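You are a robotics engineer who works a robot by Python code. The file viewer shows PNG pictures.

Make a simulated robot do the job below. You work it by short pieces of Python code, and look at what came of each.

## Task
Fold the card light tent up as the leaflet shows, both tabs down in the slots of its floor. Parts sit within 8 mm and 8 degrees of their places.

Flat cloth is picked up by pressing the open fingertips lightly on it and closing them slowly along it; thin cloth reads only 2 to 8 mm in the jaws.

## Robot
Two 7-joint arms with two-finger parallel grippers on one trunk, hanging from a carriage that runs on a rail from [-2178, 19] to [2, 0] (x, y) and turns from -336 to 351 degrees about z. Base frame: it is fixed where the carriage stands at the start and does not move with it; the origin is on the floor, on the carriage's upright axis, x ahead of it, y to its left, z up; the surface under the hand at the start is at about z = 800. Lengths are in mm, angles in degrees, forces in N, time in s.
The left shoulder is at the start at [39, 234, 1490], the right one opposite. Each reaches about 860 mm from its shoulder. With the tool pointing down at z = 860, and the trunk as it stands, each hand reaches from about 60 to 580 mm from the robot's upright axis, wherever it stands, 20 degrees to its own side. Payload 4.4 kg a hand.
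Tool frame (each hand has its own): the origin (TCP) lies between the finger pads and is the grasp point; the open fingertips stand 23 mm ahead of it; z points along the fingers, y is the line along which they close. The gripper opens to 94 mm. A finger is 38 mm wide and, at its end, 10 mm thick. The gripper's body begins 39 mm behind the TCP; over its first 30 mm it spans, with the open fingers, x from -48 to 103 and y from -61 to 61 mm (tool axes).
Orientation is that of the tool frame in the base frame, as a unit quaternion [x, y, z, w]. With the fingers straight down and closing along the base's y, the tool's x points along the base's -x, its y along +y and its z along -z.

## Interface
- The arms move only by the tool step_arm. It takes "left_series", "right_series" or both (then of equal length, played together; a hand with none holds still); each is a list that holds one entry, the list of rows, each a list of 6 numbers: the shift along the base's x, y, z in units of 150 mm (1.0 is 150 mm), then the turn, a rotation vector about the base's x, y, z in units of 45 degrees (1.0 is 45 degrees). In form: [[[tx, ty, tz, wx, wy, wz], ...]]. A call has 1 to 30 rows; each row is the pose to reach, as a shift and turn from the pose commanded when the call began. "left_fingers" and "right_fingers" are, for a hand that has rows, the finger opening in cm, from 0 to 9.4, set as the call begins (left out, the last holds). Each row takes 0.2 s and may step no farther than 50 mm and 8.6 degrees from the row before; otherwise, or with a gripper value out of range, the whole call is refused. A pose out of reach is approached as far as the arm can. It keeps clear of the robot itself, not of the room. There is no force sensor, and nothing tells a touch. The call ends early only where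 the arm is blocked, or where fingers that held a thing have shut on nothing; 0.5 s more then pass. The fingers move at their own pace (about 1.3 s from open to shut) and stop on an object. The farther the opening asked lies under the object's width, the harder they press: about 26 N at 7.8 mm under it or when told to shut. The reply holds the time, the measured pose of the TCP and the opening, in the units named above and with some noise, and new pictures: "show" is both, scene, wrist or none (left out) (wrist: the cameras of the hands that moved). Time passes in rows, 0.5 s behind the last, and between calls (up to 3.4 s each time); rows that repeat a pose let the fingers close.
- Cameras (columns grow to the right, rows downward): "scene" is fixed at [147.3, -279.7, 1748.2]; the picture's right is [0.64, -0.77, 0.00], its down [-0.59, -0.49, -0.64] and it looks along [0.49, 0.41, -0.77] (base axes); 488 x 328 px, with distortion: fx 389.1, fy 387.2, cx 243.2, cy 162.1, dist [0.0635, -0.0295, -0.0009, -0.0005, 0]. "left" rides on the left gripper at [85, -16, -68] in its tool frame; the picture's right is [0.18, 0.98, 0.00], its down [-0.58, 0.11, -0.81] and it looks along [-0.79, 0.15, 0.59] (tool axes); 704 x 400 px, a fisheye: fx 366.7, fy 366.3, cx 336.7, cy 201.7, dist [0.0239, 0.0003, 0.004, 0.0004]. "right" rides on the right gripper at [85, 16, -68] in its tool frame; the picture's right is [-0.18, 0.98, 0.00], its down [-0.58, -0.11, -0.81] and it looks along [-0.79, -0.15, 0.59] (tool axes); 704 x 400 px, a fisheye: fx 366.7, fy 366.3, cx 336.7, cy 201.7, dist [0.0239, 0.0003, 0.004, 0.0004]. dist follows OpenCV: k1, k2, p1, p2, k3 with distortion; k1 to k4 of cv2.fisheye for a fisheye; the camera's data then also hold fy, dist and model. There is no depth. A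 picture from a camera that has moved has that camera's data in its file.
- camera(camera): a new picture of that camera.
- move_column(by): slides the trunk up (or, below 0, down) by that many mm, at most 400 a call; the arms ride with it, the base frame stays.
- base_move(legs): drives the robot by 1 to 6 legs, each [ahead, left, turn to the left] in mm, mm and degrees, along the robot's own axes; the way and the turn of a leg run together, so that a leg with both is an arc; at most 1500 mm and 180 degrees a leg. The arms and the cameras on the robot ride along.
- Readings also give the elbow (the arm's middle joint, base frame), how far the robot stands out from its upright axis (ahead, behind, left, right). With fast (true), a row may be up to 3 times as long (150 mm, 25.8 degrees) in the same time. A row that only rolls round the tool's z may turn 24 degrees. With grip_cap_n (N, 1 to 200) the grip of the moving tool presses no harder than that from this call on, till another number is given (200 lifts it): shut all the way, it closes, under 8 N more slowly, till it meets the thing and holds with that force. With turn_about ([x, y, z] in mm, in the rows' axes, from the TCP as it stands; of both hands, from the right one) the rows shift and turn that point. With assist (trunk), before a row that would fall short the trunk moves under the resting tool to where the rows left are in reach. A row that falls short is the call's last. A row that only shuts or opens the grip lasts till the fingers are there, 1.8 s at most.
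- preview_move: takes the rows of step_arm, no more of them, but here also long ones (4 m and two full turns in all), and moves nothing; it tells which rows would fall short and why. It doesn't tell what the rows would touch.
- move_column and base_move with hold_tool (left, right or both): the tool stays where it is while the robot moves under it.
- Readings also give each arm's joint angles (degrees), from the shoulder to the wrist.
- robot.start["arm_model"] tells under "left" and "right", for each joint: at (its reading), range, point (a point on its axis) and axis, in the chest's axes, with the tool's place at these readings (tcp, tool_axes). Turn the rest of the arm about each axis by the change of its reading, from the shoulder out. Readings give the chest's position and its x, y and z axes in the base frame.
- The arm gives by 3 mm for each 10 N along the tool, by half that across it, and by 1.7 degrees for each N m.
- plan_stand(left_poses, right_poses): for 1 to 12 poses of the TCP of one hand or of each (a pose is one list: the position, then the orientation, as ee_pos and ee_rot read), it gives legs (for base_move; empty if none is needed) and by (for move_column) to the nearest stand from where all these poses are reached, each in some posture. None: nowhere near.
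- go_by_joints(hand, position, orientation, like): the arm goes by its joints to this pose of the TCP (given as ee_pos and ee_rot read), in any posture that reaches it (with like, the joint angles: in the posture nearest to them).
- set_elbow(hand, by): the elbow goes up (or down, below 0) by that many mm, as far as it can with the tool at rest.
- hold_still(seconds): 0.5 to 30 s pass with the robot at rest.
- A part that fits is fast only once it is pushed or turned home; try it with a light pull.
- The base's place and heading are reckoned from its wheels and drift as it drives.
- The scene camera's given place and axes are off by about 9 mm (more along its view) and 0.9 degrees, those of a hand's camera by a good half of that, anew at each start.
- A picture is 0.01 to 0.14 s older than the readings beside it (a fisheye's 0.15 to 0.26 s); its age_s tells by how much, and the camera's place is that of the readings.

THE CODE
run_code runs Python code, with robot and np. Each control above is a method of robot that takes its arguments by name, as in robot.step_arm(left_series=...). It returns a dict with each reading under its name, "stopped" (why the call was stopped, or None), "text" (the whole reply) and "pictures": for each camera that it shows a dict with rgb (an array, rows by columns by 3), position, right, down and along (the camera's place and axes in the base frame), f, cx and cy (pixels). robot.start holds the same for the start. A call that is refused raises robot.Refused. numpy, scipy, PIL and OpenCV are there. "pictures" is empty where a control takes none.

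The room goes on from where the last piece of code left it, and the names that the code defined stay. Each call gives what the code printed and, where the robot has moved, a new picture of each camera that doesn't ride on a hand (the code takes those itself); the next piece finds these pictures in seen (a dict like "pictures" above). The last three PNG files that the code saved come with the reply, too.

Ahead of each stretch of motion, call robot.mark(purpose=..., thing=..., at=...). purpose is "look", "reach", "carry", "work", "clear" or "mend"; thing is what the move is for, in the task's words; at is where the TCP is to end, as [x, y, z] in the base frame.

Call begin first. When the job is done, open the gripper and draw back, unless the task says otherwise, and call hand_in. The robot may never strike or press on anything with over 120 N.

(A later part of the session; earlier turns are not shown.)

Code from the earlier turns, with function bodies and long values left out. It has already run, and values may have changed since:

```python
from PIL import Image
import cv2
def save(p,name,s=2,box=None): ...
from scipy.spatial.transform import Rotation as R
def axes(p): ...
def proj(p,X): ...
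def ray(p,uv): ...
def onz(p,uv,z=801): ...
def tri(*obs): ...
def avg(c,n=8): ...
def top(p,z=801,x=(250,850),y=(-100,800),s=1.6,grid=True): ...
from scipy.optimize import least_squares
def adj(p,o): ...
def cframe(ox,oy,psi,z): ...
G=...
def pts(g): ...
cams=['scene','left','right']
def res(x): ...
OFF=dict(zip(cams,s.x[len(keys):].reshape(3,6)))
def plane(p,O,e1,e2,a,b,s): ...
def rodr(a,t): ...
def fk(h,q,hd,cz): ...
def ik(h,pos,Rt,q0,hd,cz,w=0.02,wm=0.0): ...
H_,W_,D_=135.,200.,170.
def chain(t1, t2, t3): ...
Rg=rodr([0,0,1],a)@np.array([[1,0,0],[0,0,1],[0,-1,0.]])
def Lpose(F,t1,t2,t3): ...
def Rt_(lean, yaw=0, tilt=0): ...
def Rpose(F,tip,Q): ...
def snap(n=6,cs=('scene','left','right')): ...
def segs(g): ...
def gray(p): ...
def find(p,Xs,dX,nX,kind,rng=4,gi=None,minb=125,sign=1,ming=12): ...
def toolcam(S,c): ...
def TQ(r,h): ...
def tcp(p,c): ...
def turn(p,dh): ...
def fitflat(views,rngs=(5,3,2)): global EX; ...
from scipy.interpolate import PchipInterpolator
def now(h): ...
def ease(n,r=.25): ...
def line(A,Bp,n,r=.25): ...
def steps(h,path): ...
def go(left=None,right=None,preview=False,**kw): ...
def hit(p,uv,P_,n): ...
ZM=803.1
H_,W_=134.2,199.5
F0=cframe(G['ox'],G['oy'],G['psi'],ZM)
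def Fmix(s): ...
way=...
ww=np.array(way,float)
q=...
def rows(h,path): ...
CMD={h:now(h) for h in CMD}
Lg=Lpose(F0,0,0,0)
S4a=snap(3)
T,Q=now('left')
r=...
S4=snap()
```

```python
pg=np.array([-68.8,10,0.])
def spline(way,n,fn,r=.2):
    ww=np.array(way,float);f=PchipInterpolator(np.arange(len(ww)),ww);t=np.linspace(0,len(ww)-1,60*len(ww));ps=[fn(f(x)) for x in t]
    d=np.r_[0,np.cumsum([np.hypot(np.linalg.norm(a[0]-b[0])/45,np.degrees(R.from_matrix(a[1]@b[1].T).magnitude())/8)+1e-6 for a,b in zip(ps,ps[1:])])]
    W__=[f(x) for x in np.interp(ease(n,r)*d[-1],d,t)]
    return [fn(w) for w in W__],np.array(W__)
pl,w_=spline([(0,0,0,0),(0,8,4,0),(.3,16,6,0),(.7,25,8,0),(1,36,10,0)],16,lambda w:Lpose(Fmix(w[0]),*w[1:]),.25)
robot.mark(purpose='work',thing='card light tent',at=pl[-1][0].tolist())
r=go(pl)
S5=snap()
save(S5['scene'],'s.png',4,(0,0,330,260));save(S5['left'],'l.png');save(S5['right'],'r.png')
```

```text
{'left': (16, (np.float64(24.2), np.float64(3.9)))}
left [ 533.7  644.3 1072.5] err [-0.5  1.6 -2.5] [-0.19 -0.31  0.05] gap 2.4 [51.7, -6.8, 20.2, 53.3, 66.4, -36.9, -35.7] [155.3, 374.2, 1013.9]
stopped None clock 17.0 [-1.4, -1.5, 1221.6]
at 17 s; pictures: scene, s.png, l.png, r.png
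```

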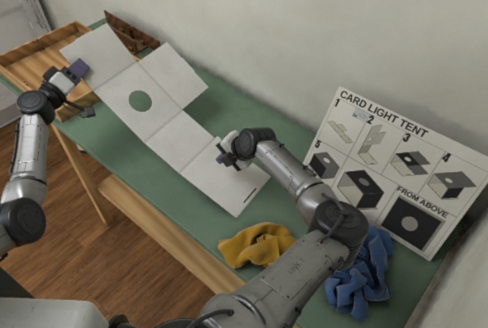

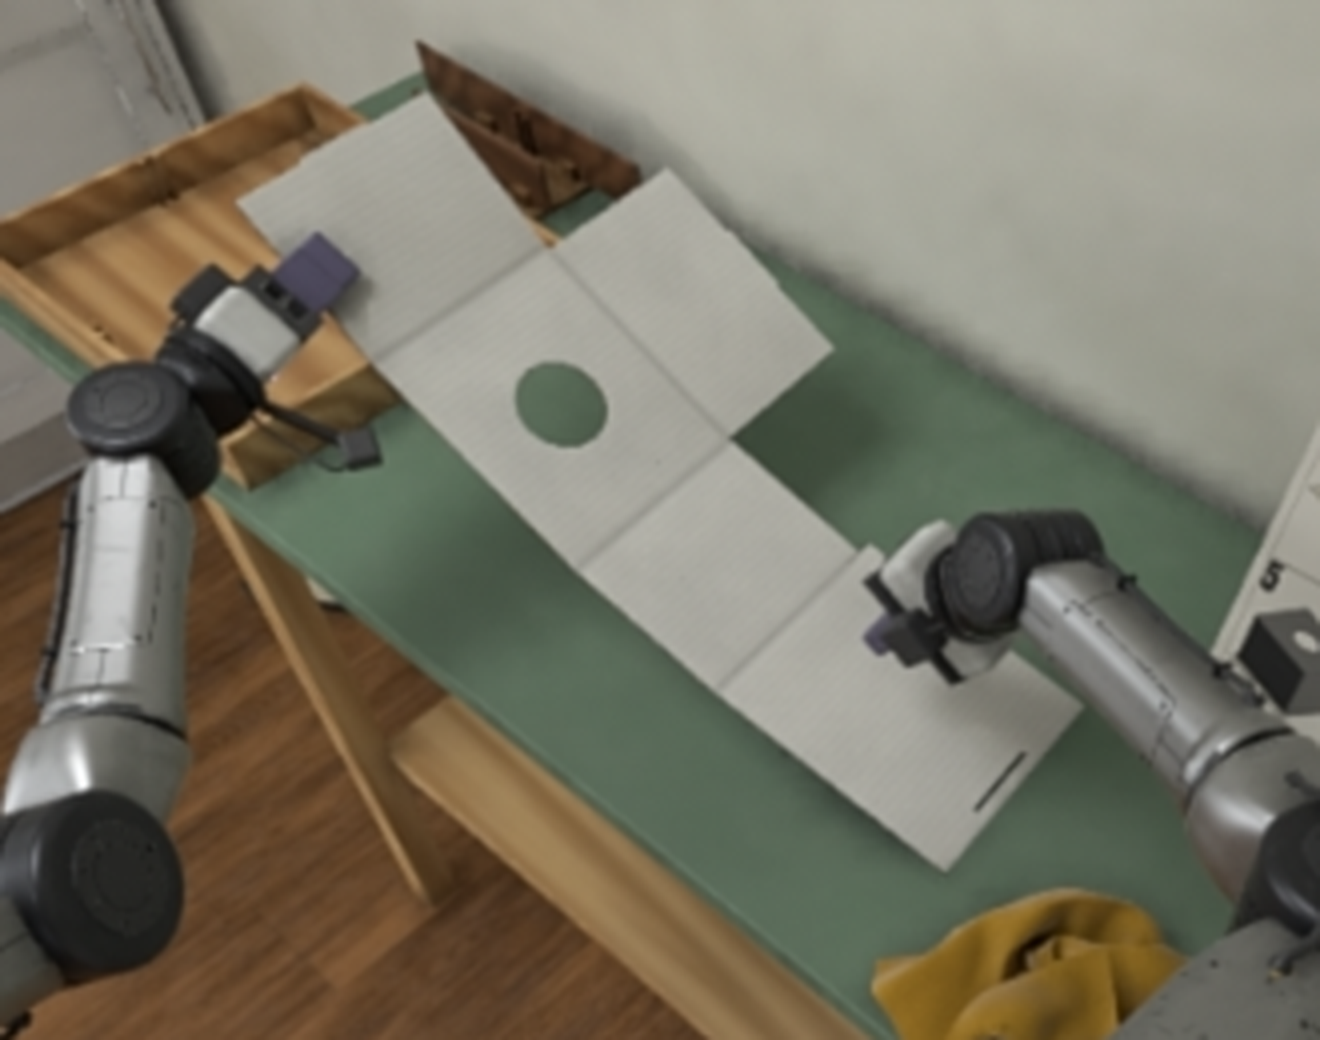

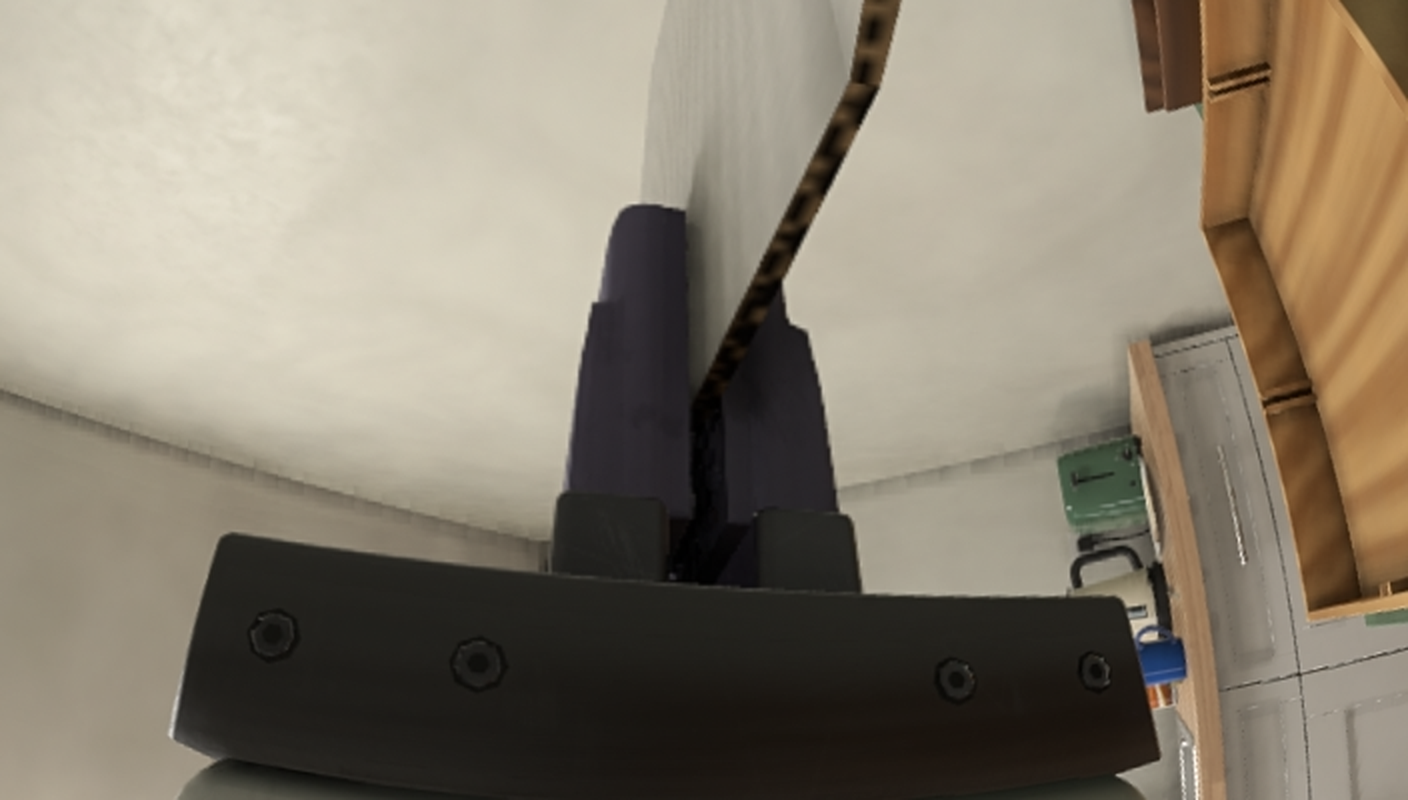

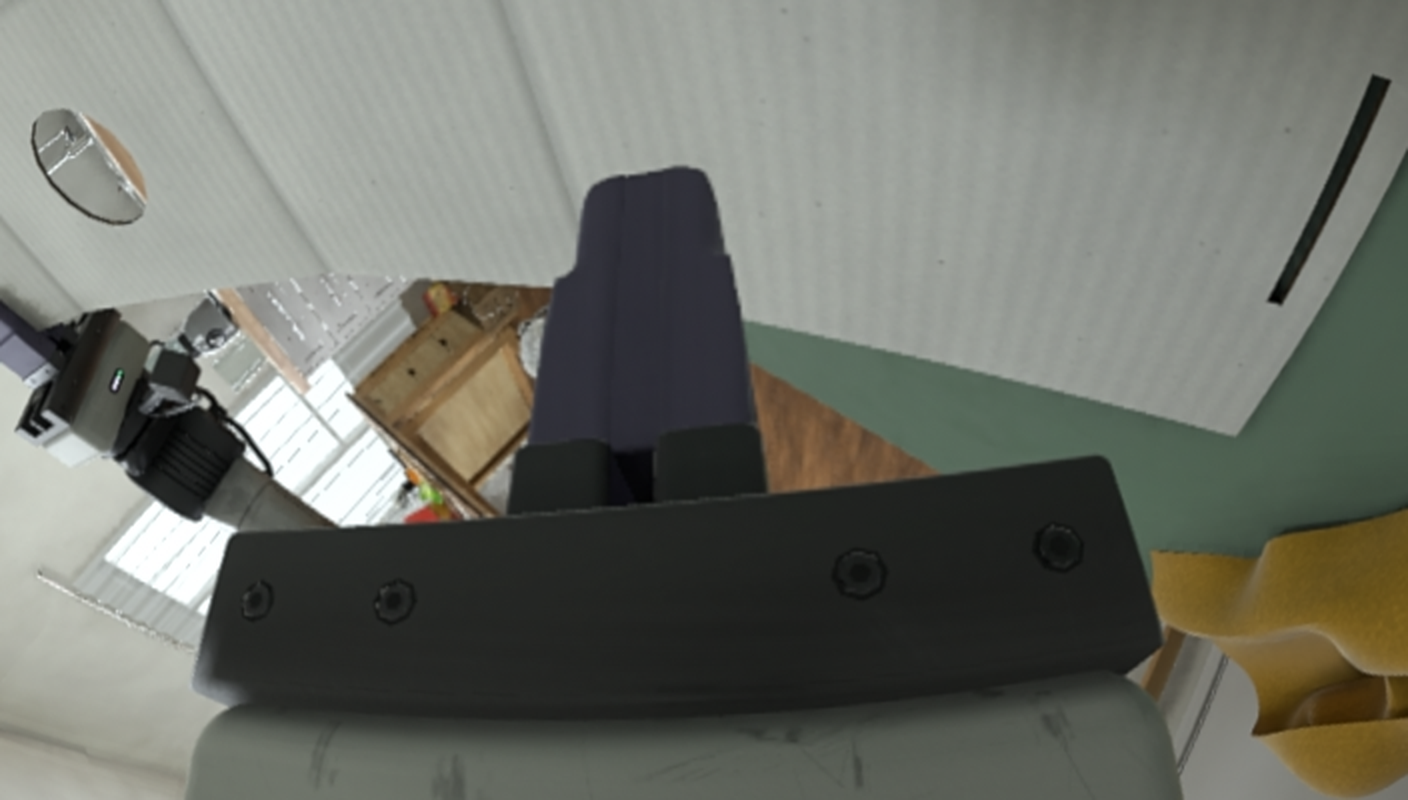

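```python
TH=3.0;HB_,HF_=133.3,133.3;Lf_,Df_=212.2,181.8
def panels(x):
    # x: ox,oy,oz,psi,tilt(about v),roll(about u),t1..t4 ; returns maps flat coords -> base
    O,B=cframe(x[0],x[1],x[3],x[2]);B=B@rodr([0,1,0],x[4])@rodr([1,0,0],x[5])
    def ch(Pn,pt,ax,t):
        Q=rodr(ax,t);pt=np.array(pt,float);return Pn[0]+Pn[1]@(pt-Q@pt),Pn[1]@Q
    F=(O,B);A=ch(F,[0,0,0],[0,1,0],x[6]);Rf=ch(A,[-H_,0,0],[0,1,0],x[7]);Bw=ch(Rf,[-H_-W_,0,0],[0,1,0],x[8]);K=ch(Rf,[0,D_,0],[1,0,0],x[9])
    return dict(F=F,A=A,R=Rf,B=Bw,K=K)
def PT(Pn,k,*c): return Pn[k][0]+Pn[k][1]@np.array(c,float)
def outl():
    e=-H_-W_-HB_;fa=-H_-2.5;fb=-H_-W_+2.5;fe=D_+HF_;m=-H_-W_/2
    return [('F',[(0,0),(Lf_,0),(Lf_,Df_),(1.5,Df_),(1.5,D_),(0,D_)]),('F',[(198,53.5),(202,53.5),(202,116.5),(198,116.5)]),('F',[(68.5,168),(131.5,168),(131.5,172),(68.5,172)]),
    ('A',[(-H_,0),(0,0),(0,D_),(-H_,D_)]),('R',[(-H_-W_,0),(-H_,0),(-H_,D_),(-H_-W_,D_)]),
    ('B',[(e,0),(-H_-W_,0),(-H_-W_,D_),(e,D_),(e,114),(e-2.7,114),(e-2.7,56),(e,56)]),('K',[(fb,D_),(fa,D_),(fa,fe),(m+29,fe),(m+29,fe+2.7),(m-29,fe+2.7),(m-29,fe),(fb,fe)])]
def over(p,c,x,name,s=3,box=None,sides=(1,),only='FARBK'):
    q=adj(p,OFF[c]);box=box or (0,0,p['rgb'].shape[1],p['rgb'].shape[0])
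    im=np.array(Image.fromarray(p['rgb']).crop(box).resize((int((box[2]-box[0])*s),int((box[3]-box[1])*s)),Image.LANCZOS));Pn=panels(x)
    for k,poly in outl():
        if k not in only:continue
        for sd in sides:
            for a,b in zip(poly,poly[1:]+poly[:1]):
                uv=proj(q,np.linspace(PT(Pn,k,*a,sd*TH/2),PT(Pn,k,*b,sd*TH/2),25));uv=((uv+.5-box[:2])*s-.5)*16
                cv2.polylines(im,[uv.astype(np.int32)],False,(255,0,0) if sd>0 else (0,255,255),1,cv2.LINE_AA,4)
    Image.fromarray(im).save(name)
def grip(x,T):
    O,B=panels(x)['B'];return B.T@(T[0]-O)+[H_+W_,0,0],np.degrees(R.from_matrix(B.T@T[1]@Rg.T).as_rotvec())
def wsegs():
    e=-H_-W_-HB_;fa=-H_-2.5;fb=-H_-W_+2.5;fe=D_+HF_;h3=-H_-W_
    return [('F',(0,0),(Lf_,0),'e'),('F',(Lf_,0),(Lf_,Df_),'e'),('F',(Lf_,Df_),(2,Df_),'e'),('A',(-H_,0),(0,0),'e'),('A',(0,D_),(-H_,D_),'e'),('R',(h3,0),(-H_,0),'e'),('B',(e,0),(h3,0),'e'),('B',(h3,D_),(e,D_),'e'),('B',(e,D_),(e,118),'e'),('B',(e,52),(e,0),'e'),
      ('K',(fa,D_+5),(fa,fe),'e'),('K',(fa,fe),(fa-62,fe),'e'),('K',(fb+62,fe),(fb,fe),'e'),('K',(fb,fe),(fb,D_+5),'e'),('F',(0,0),(0,D_),'l'),('R',(-H_,0),(-H_,D_),'l'),('R',(h3,0),(h3,D_),'l')]
def fitart(S,x0,pts_=(),use={},prior=None,rngs=(3,2),lines=(),gp=None):
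    x=np.array(x0,float);Q={c:adj(S[c],OFF[c]) for c in cams if c in S};sg=wsegs()
    pr=np.full(10,300.) if prior is None else np.array(prior,float)
    for rng in (None,)+(tuple(rngs) if use else ()):
        E=[]
        if rng:
            Pn=panels(x)
            for c,ids in use.items():
                gi=gray(S[c])
                for i in ids:
                    k,a,b,kind=sg[i];A=PT(Pn,k,*a,TH/2);Bb=PT(Pn,k,*b,TH/2);L=np.linalg.norm(Bb-A);d=(Bb-A)/L;ts=np.arange(5,L-4,7)/L
                    f=find(Q[c],A+ts[:,None]*(Bb-A),d,np.cross(Pn[k][1][:,2],d),kind,rng,gi,minb=105)
                    if f:E.append((c,k,np.array([[*(np.array(a)+(np.array(b)-a)*ts[j]),TH/2] for j,_,_ in f]),np.array([u for _,u,_ in f]),np.array([n for _,_,n in f])))
        def res(x,rep=False):
            Pn=panels(x);r=[(x-x0)/pr]
            for c,k,X,uv in pts_:
                d=proj(Q[c],PT(Pn,k,*X))-uv;r.append(d/(2 if E else 1))
                if rep:print(c,k,X,d.round(1))
            for c,k,A,Bb,uv in lines:
                a_=PT(Pn,k,*A)-Q[c]['position'];b_=PT(Pn,k,*Bb)-Q[c]['position'];n=np.cross(a_,b_);d=ray(Q[c],uv)@n/np.linalg.norm(n)*Q[c]['f'];r.append([d])
                if rep:print('line',c,k,A,Bb,round(d,1))
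            for c,k,X,U,N in E:
                d=((proj(Q[c],Pn[k][0]+X@Pn[k][1].T)-U)*N).sum(1);r.append(np.sign(d)*np.sqrt(np.log1p((d/.5)**2))*.5)
            if gp:
                a_,b_=grip(x,tcp(S['left'],'left'));r+=[(a_-pg)/gp[0],b_/gp[1]]
            return np.concatenate(r)
        s=least_squares(res,x);x=s.x
    res(x,True);print('x',x.round(1));print('sd',np.sqrt(np.diag(np.linalg.inv(s.jac.T@s.jac))).round(1));return x
e_=-H_-W_-HB_;h3=-H_-W_
pp=[('scene','F',(Lf_,0,1.5),(236,217.5)),('scene','F',(Lf_,Df_,1.5),(270,176.5)),('scene','F',(0,0,1.5),(179,172)),('scene','R',(-H_,0,1.5),(144,142)),('scene','R',(h3,0,1.5),(92,90)),('scene','B',(e_,0,1.5),(58.5,50)),('scene','B',(e_,D_,1.5),(106,22.3)),('scene','K',(-H_-2,D_+HF_,1.5),(208,86.5)),('scene','K',(h3+2,D_+HF_,1.5),(166.3,41)),('right','F',(Lf_,0,1.5),(618,217.5)),('right','R',(-H_,0,1.5),(164,137)),('right','R',(h3,0,1.5),(42,155))]
x5=fitart(S5,[550,348,830,5,10,0,10,10,10,0],pp,{'scene':range(17),'right':[0,1,14,15,16]})
print(grip(x5,tcp(S5['left'],'left')));Pn=panels(x5);print(PT(Pn,'F',Lf_,0,-1.5),PT(Pn,'F',Lf_,Df_,-1.5))
over(S5['scene'],'scene',x5,'s.png',4,(0,0,330,260));over(S5['right'],'right',x5,'r.png',2);over(S5['left'],'left',x5,'l.png',5,(280,0,480,220),sides=(1,-1))
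```

```text
scene F (212.2, 0, 1.5) [-0.4  0.1]
scene F (212.2, 181.8, 1.5) [ 0.4 -0.4]
scene F (0, 0, 1.5) [-1.   0.4]
scene R (-134.2, 0, 1.5) [-0.6  0.1]
scene R (-333.7, 0, 1.5) [0.4 0.6]
scene B (-467.0, 0, 1.5) [-0.3 -0.5]
scene B (-467.0, 170.0, 1.5) [ 0.3 -0.1]
scene K (-136.2, 303.3, 1.5) [0.4 0.2]
scene K (-331.7, 303.3, 1.5) [0.  0.3]
right F (212.2, 0, 1.5) [-1.1  0.5]
right R (-134.2, 0, 1.5) [-0.7 -1.5]
right R (-333.7, 0, 1.5) [-2.3 -0.2]
x [ 5.543e+02  3.069e+02  8.596e+02  4.900e+00  1.540e+01 -2.000e-01
  7.200e+00  1.070e+01  1.360e+01  9.000e-01]
sd [0.2 0.3 0.3 0.1 0.2 0.2 0.3 0.3 1.1 0.8]
(array([-70.13133983,   7.7933207 ,   0.67431179]), array([ 0.22518196, -1.16827978,  0.4316832 ]))
[571.56001307 103.42294913 801.84093262] [752.69138038 118.99060875 801.27901784]
at 17 s; pictures: s.png, r.png, l.png
```

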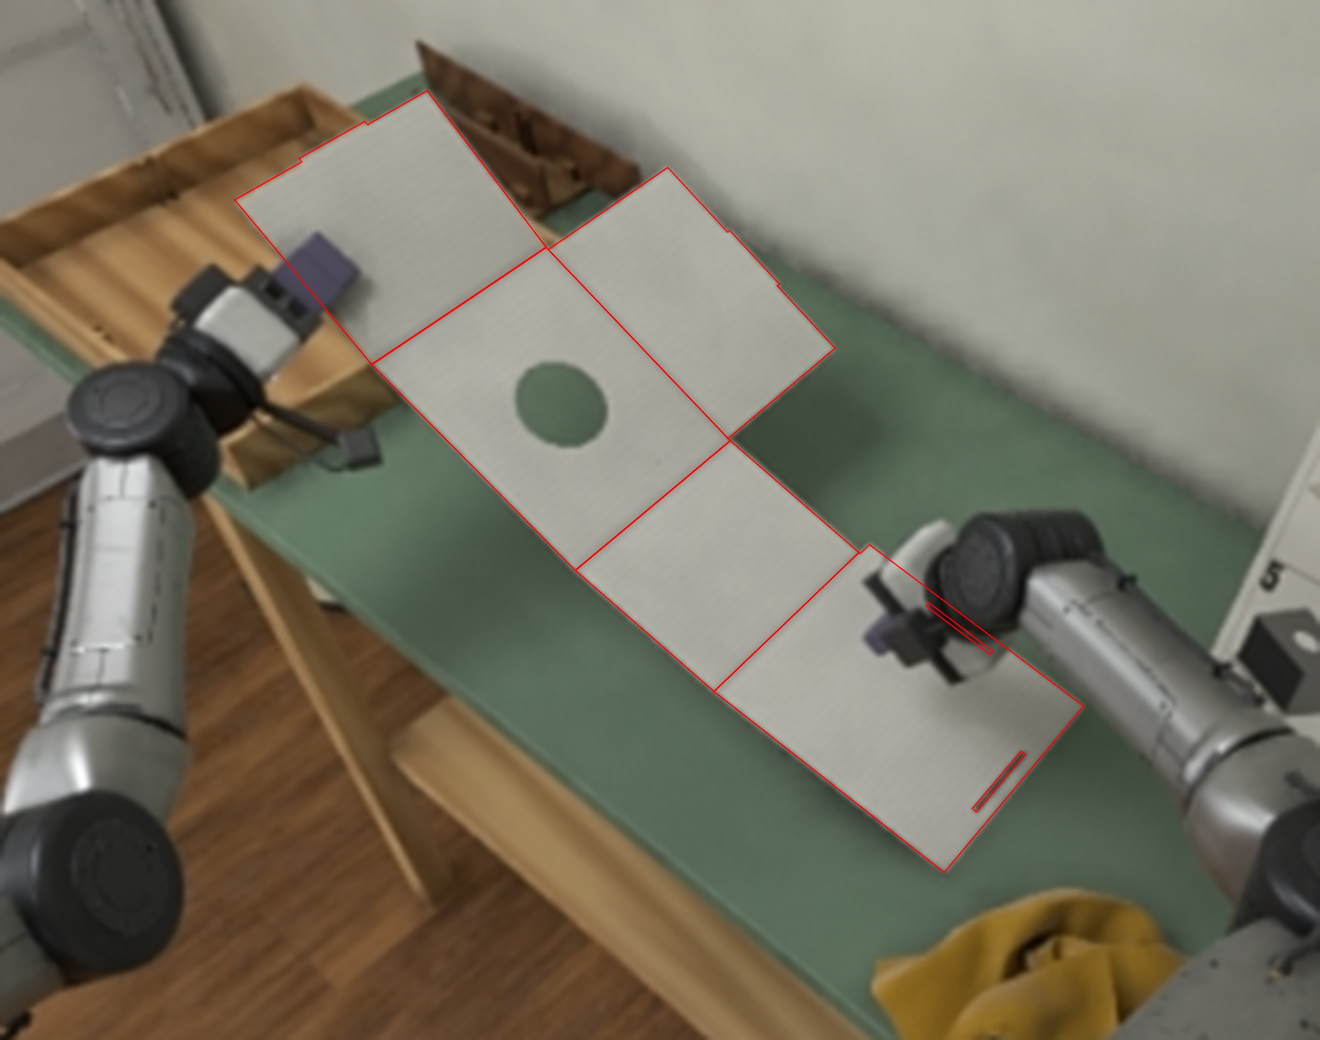

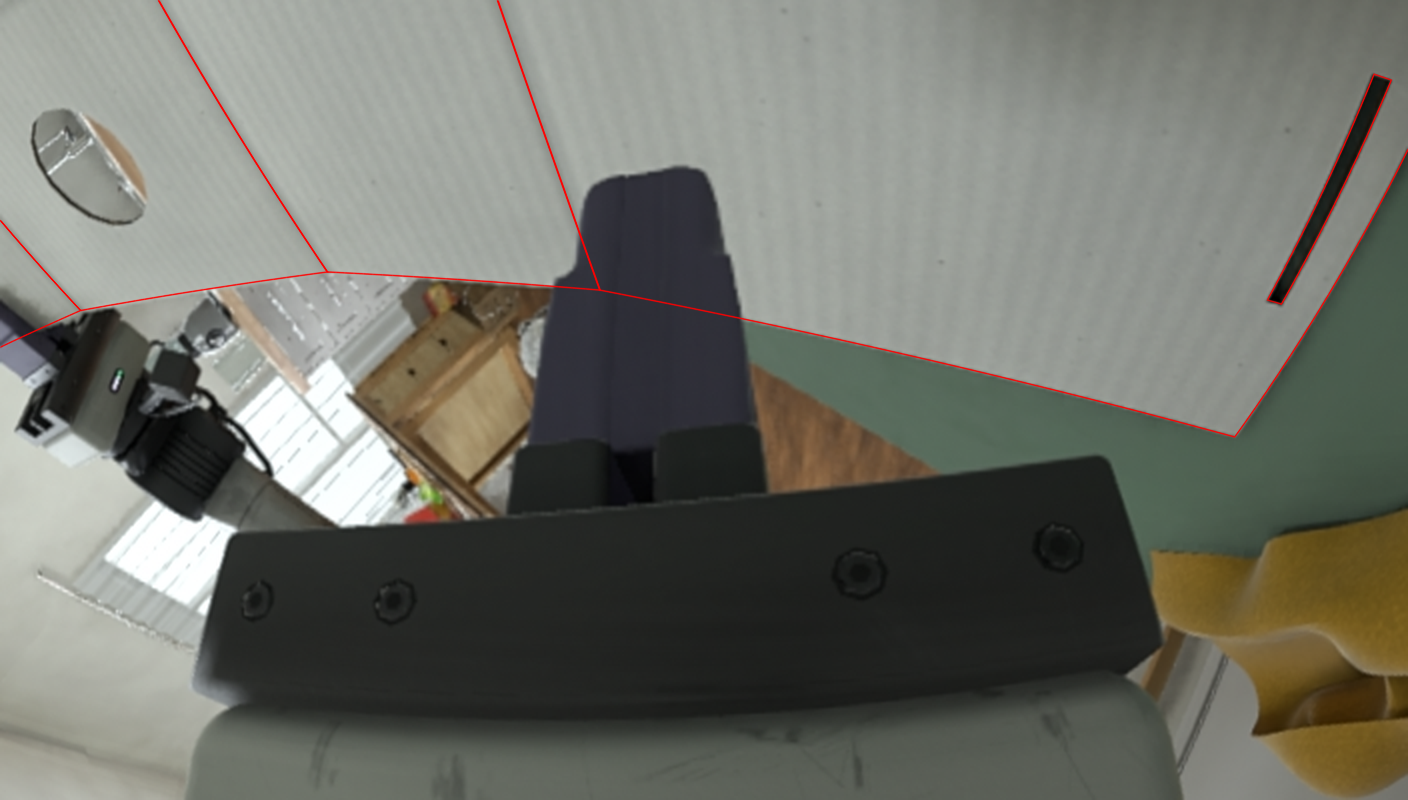

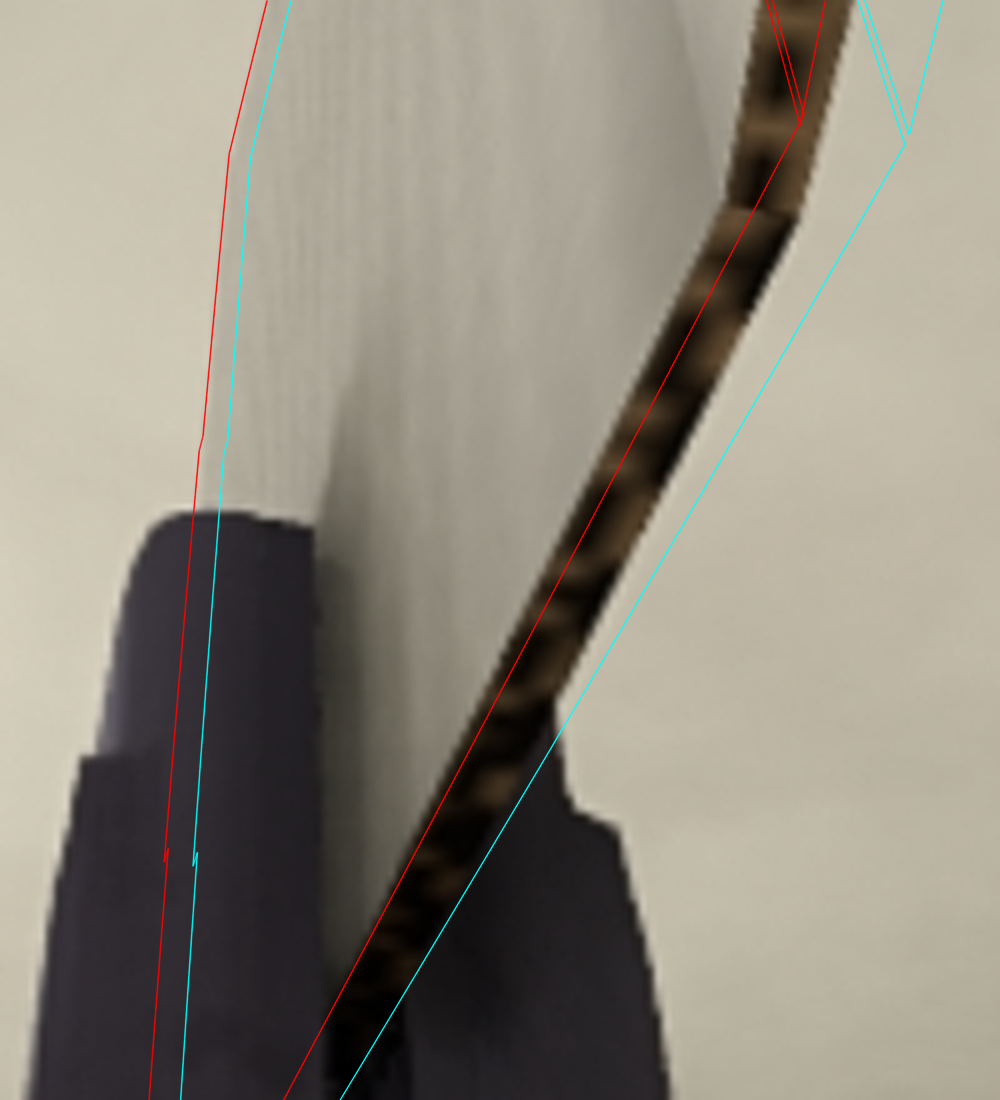

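```python
TH=2.5;pg=np.array([-69.,9.5,0.])
E0=PT(panels(x5),'F',Lf_,0,0);B2=cframe(0,0,4.95,0)[1];O2=E0-Lf_*B2[:,0];O2[2]=ZM
# keep v as the left hand has it
O2+=B2[:,1]*((CMD['left'][0]-O2)@B2[:,1]-pg[1]);F2=(O2,B2);print(O2)
def tilted(F,tau):
    Q=rodr([0,1,0],tau);e=np.array([Lf_,0,0]);return F[0]+F[1]@(e-Q@e),F[1]@Q
QR=Rt_(40)
def Rpress(F,tau,dz,u=100,v=90):
    Ft=tilted(F,tau);c=F[1].T@(Ft[0]+Ft[1]@[u+5,v,0]-F[0]);return Rpose(F,c+[-5,0,1.3+5.5+dz],QR)
pr=line(CMD['right'],Rpress(F2,15.4,4),5,.3);pl=[CMD['left']]*5
L0=Lpose(tilted(F2,15.4),7.2,10.7,12.7);dl=CMD['left'][0]-L0[0];print(dl)
for s in [.15,.38,.6,.78,.91,.98,1]:
    tau=15.4*(1-s);pr.append(Rpress(F2,tau,-1.5*s))
    p,Q=Lpose(tilted(F2,tau),22.6+20*s-tau,10.7+6.3*s,12.7-6.7*s);pl.append((p+dl*(1-s)+[0,0,2*s],Q))
robot.mark(purpose='work',thing='floor of the card light tent',at=pr[-1][0].tolist())
r=go(pl,pr)
S6=snap()
x6=np.array([*O2,4.95,0,0,42.6,17,6,0])
x6=fitart(S6,x6,[],{'scene':range(17),'right':[0,1,14,15,16]},prior=[5]*3+[2]*7,rngs=(5,3,2),gp=(2,.5))
over(S6['scene'],'scene',x6,'s.png',4,(0,0,330,260));over(S6['right'],'right',x6,'r.png',2)
```

```text
[553.15158781 314.42311834 803.1       ]
[ 0.19601887 -2.26325202  4.79171044]
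{'left': (12, (np.float64(25.4), np.float64(4.5))), 'right': (12, (np.float64(15.3), np.float64(0.0)))}
left [ 543.5  542.9 1129.4] err [ 0.6  0.3 -1.4] [ 0.02 -0.08  0.15] gap 2.4 [44.1, -11.7, 7.7, 74.4, 50.3, -35.5, -30.4] [154.2, 323.2, 978.8]
right [651.7 207.4 827.6] err [-1.  -0.4  1.6] [ 0.18 -0.01  0.11] gap 0.0 [57.0, 37.9, -76.8, 66.6, 98.0, -40.2, -135.8] [511.2, -163.9, 1059.4]
stopped None clock 19.7 [-1.3, -1.4, 1222.0]
x [ 5.560e+02  3.116e+02  8.037e+02  4.900e+00  1.000e+00 -1.000e-01
  4.100e+01  1.660e+01  7.000e+00  2.200e+00]
sd [0.5 0.6 0.4 0.2 0.6 0.2 0.6 0.4 0.7 0.9]
at 20 s; pictures: scene, s.png, r.png
```

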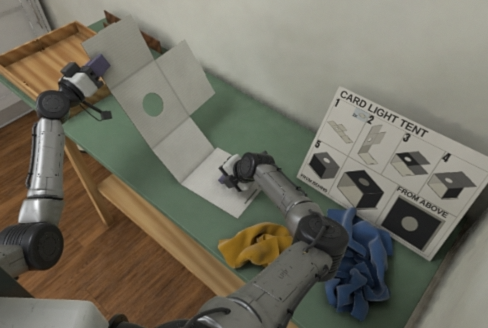

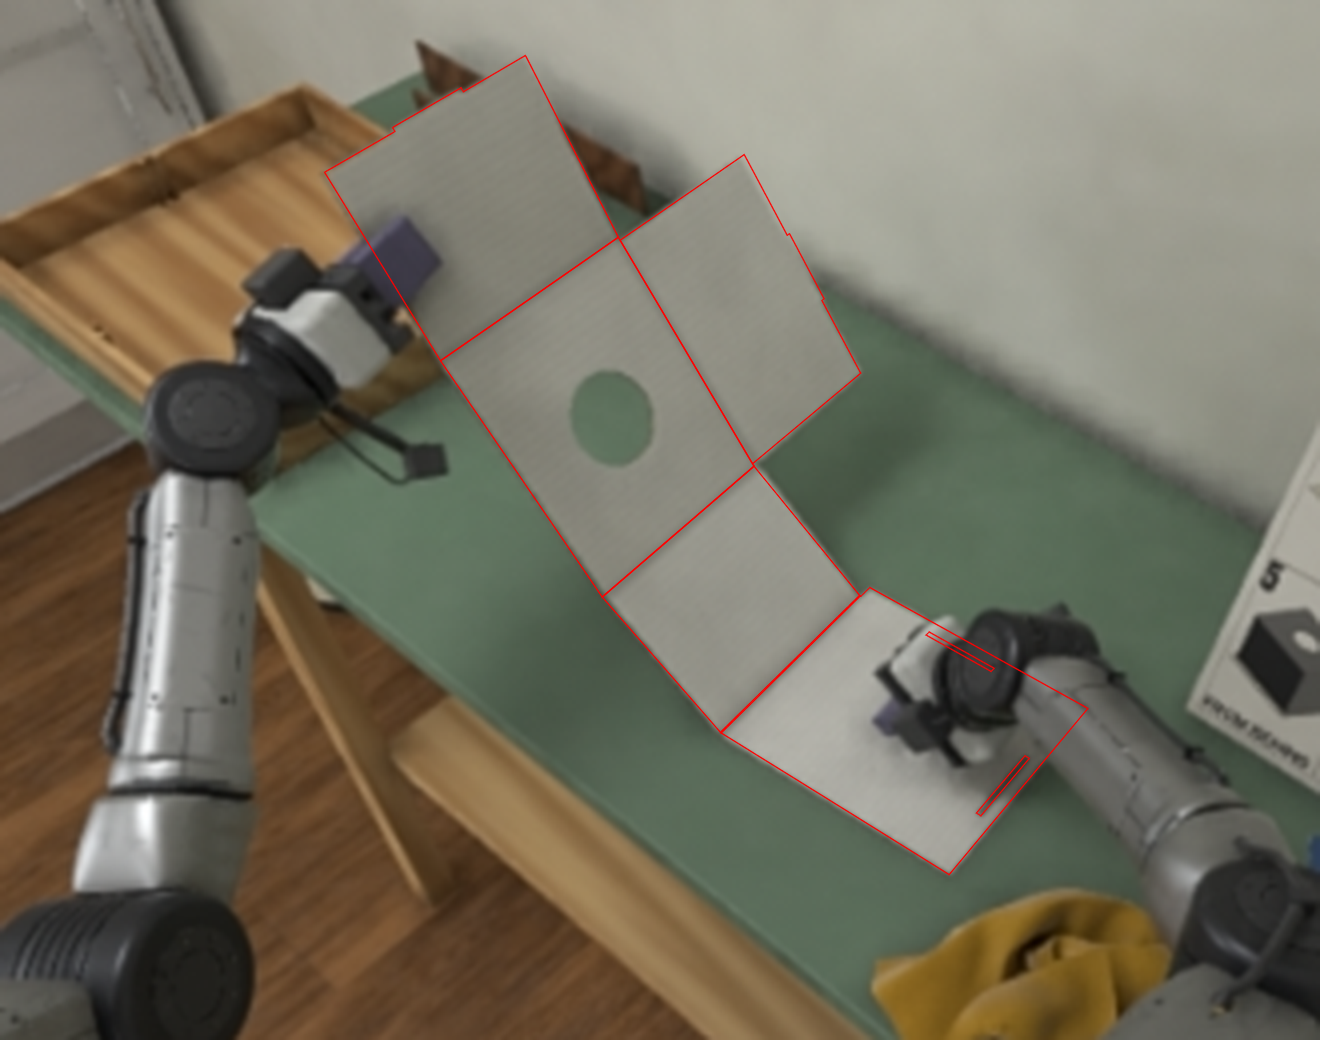

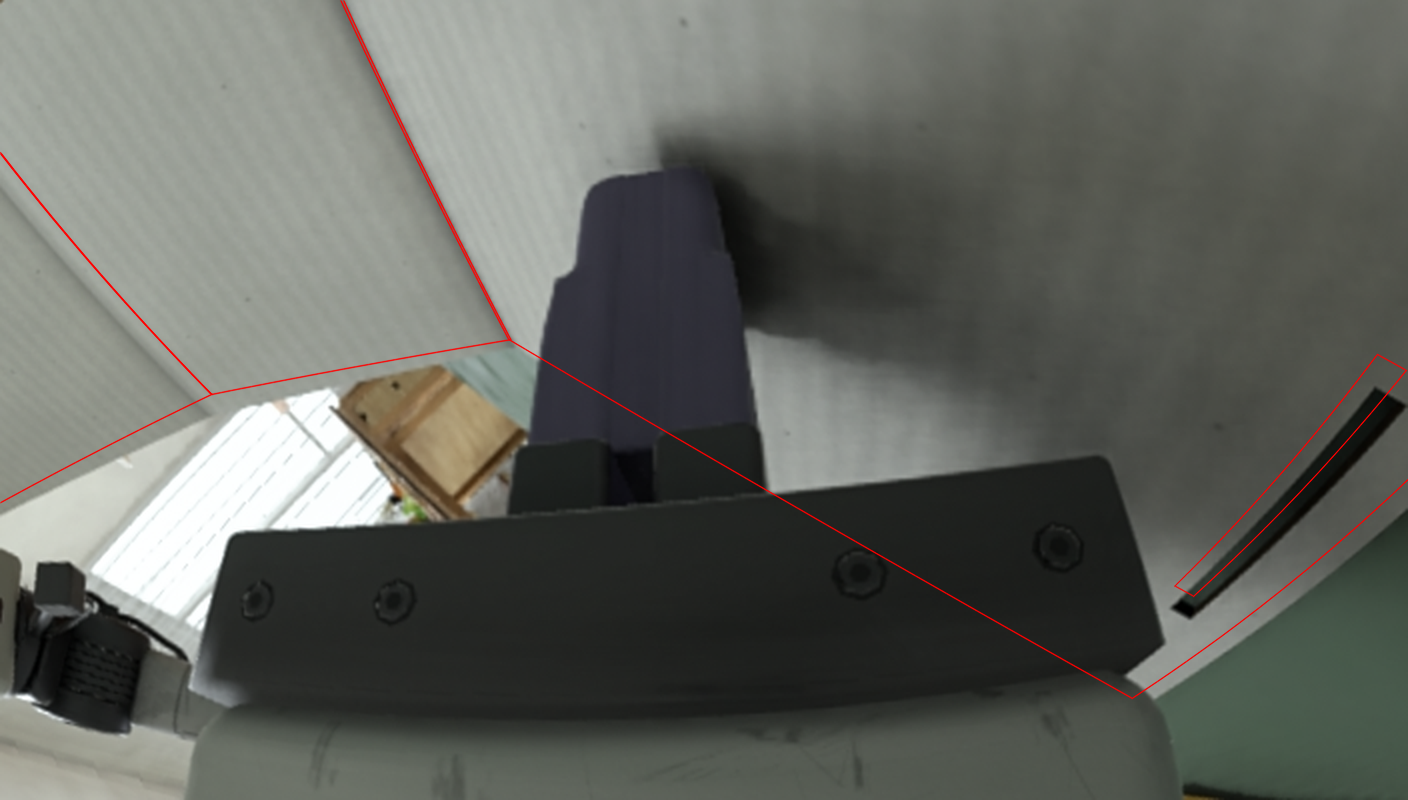

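```python
h=1.25
pp=[('right','F',(0,0,h),(253.5,173)),('right','R',(-H_,0,h),(105,209)),('right','F',(198,53.5,h),(585.3,303.7)),('right','F',(202,53.5,h),(594.3,309.3)),('right','F',(198,116.5,h),(688.5,193.5))]
x6=fitart(S6,np.array([*O2,4.95,0,0,42.6,17,6,0]),pp,{},prior=[5]*3+[2]*7,gp=(2,.5))
print(grip(x6,tcp(S6['left'],'left')))
over(S6['scene'],'scene',x6,'s.png',4,(0,0,330,260));over(S6['right'],'right',x6,'r.png',2)
save(np.hstack([S5['left']['rgb'][:220,280:480],S6['left']['rgb'][:220,280:480]]),'l.png',3)
```

```text
right F (0, 0, 1.25) [0.6 0.7]
right R (-134.2, 0, 1.25) [-0.9 -1.4]
right F (198, 53.5, 1.25) [-0.1  0.2]
right F (202, 53.5, 1.25) [ 0.3 -0.2]
right F (198, 116.5, 1.25) [-0.2 -0. ]
x [5.543e+02 3.100e+02 8.057e+02 5.200e+00 5.000e-01 1.000e-01 4.420e+01
 1.270e+01 8.000e+00 0.000e+00]
sd [0.5 0.3 0.6 0.2 0.2 0.3 0.6 0.8 0.8 2. ]
(array([-68.20828946,  11.26392773,  -1.72970418]), array([ 0.10051339,  0.25378081, -0.10263787]))
at 20 s; pictures: s.png, r.png, l.png
```

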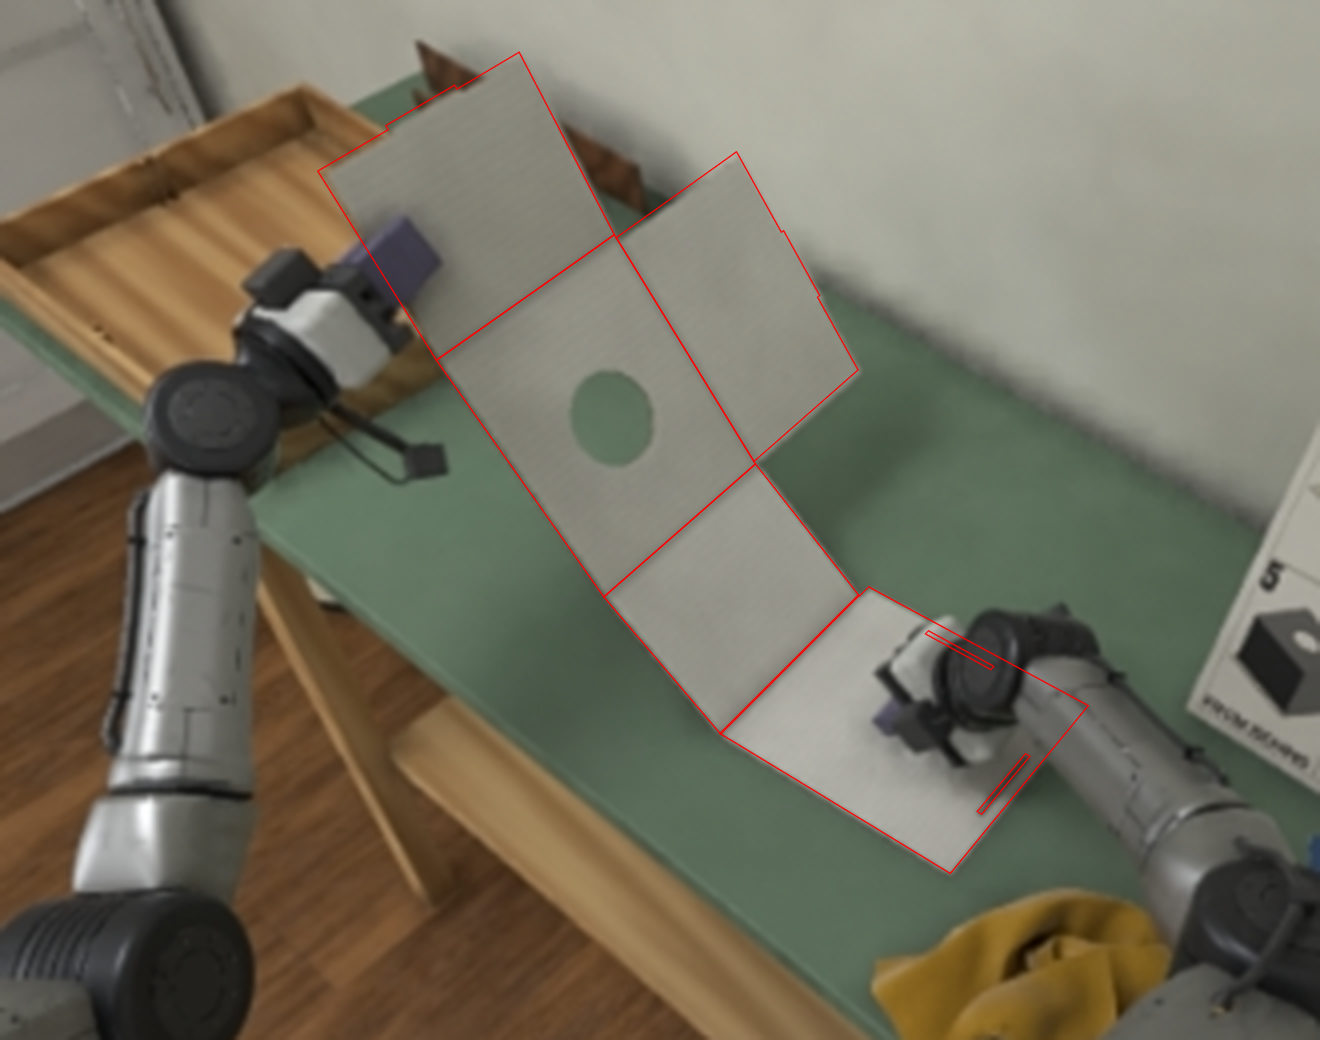

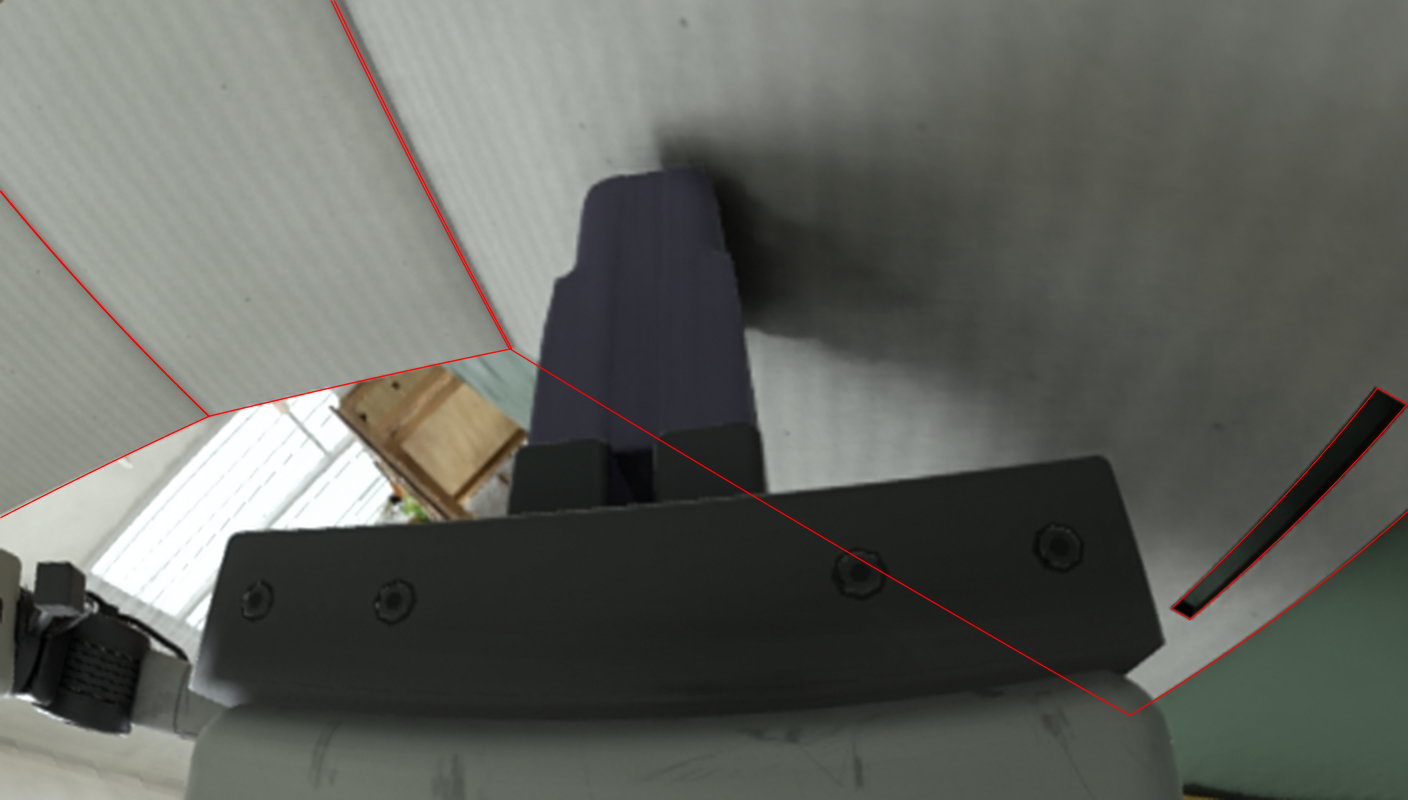

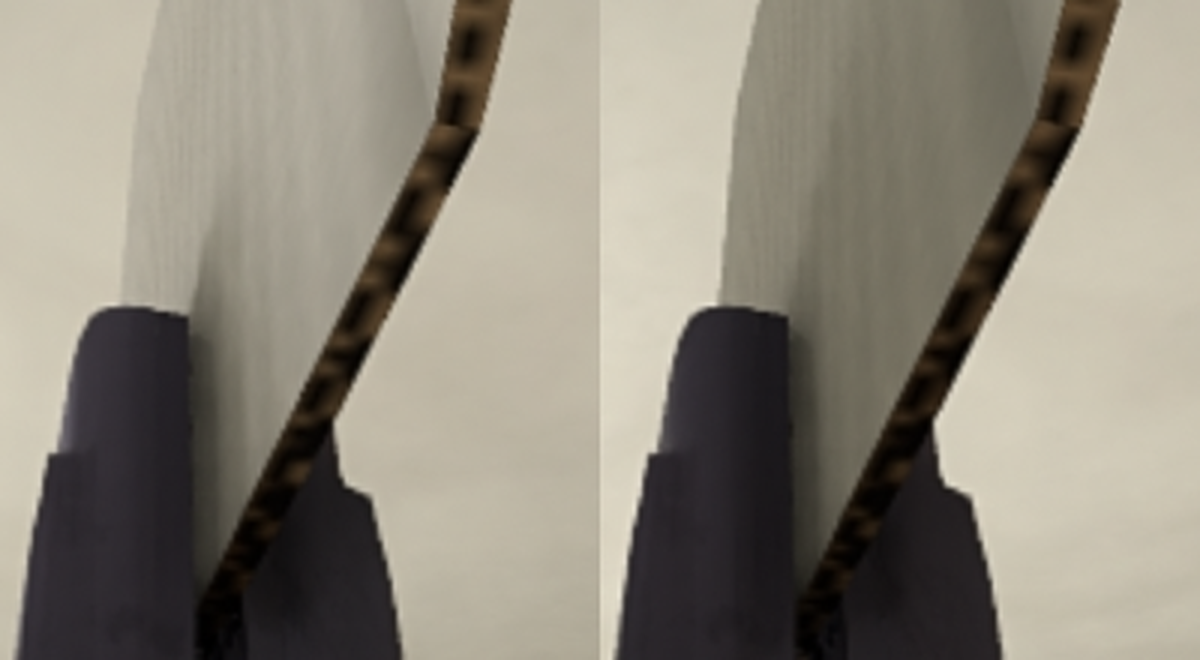

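```python
F2=(O2+3*B2[:,0],B2);SAG=np.array([0,0,1.5])
def LP(F,*t):
    p,Q=Lpose(F,*t);return p+SAG,Q
pl,w_=spline([(44,15,6.6),(70,17,6),(100,17,6)],13,lambda w:LP(F2,*w),.25)
pr=[(CMD['right'][0]-[0,0,1.0],CMD['right'][1])]*len(pl)
robot.mark(purpose='work',thing='first wall of the card light tent',at=pl[-1][0].tolist())
r=go(pl,pr)
S7=snap()
x7=np.array([*F2[0],4.95,0,0,100,17,6,0])
over(S7['scene'],'scene',x7,'s.png',4,(0,0,330,260));over(S7['right'],'right',x7,'r.png',2)
```

```text
{'left': (13, (np.float64(37.3), np.float64(5.4))), 'right': (13, (np.float64(1.0), np.float64(0.0)))}
left [ 577.3  159.7 1173.4] err [ 1.3 -1.7  1. ] [ 0.51 -0.19  0.21] gap 2.4 [41.9, -15.0, -47.7, 91.3, -17.8, -37.0, 0.9] [164.6, 267.7, 970.8]
right [652.2 207.3 827.6] err [-0.6 -0.5  2.6] [ 0.26 -0.03  0.03] gap 0.0 [56.9, 38.0, -76.8, 66.7, 98.0, -40.1, -135.9] [512.0, -166.2, 1057.1]
stopped None clock 22.8 [-0.9, -1.3, 1222.1]
at 23 s; pictures: scene, s.png, r.png
```

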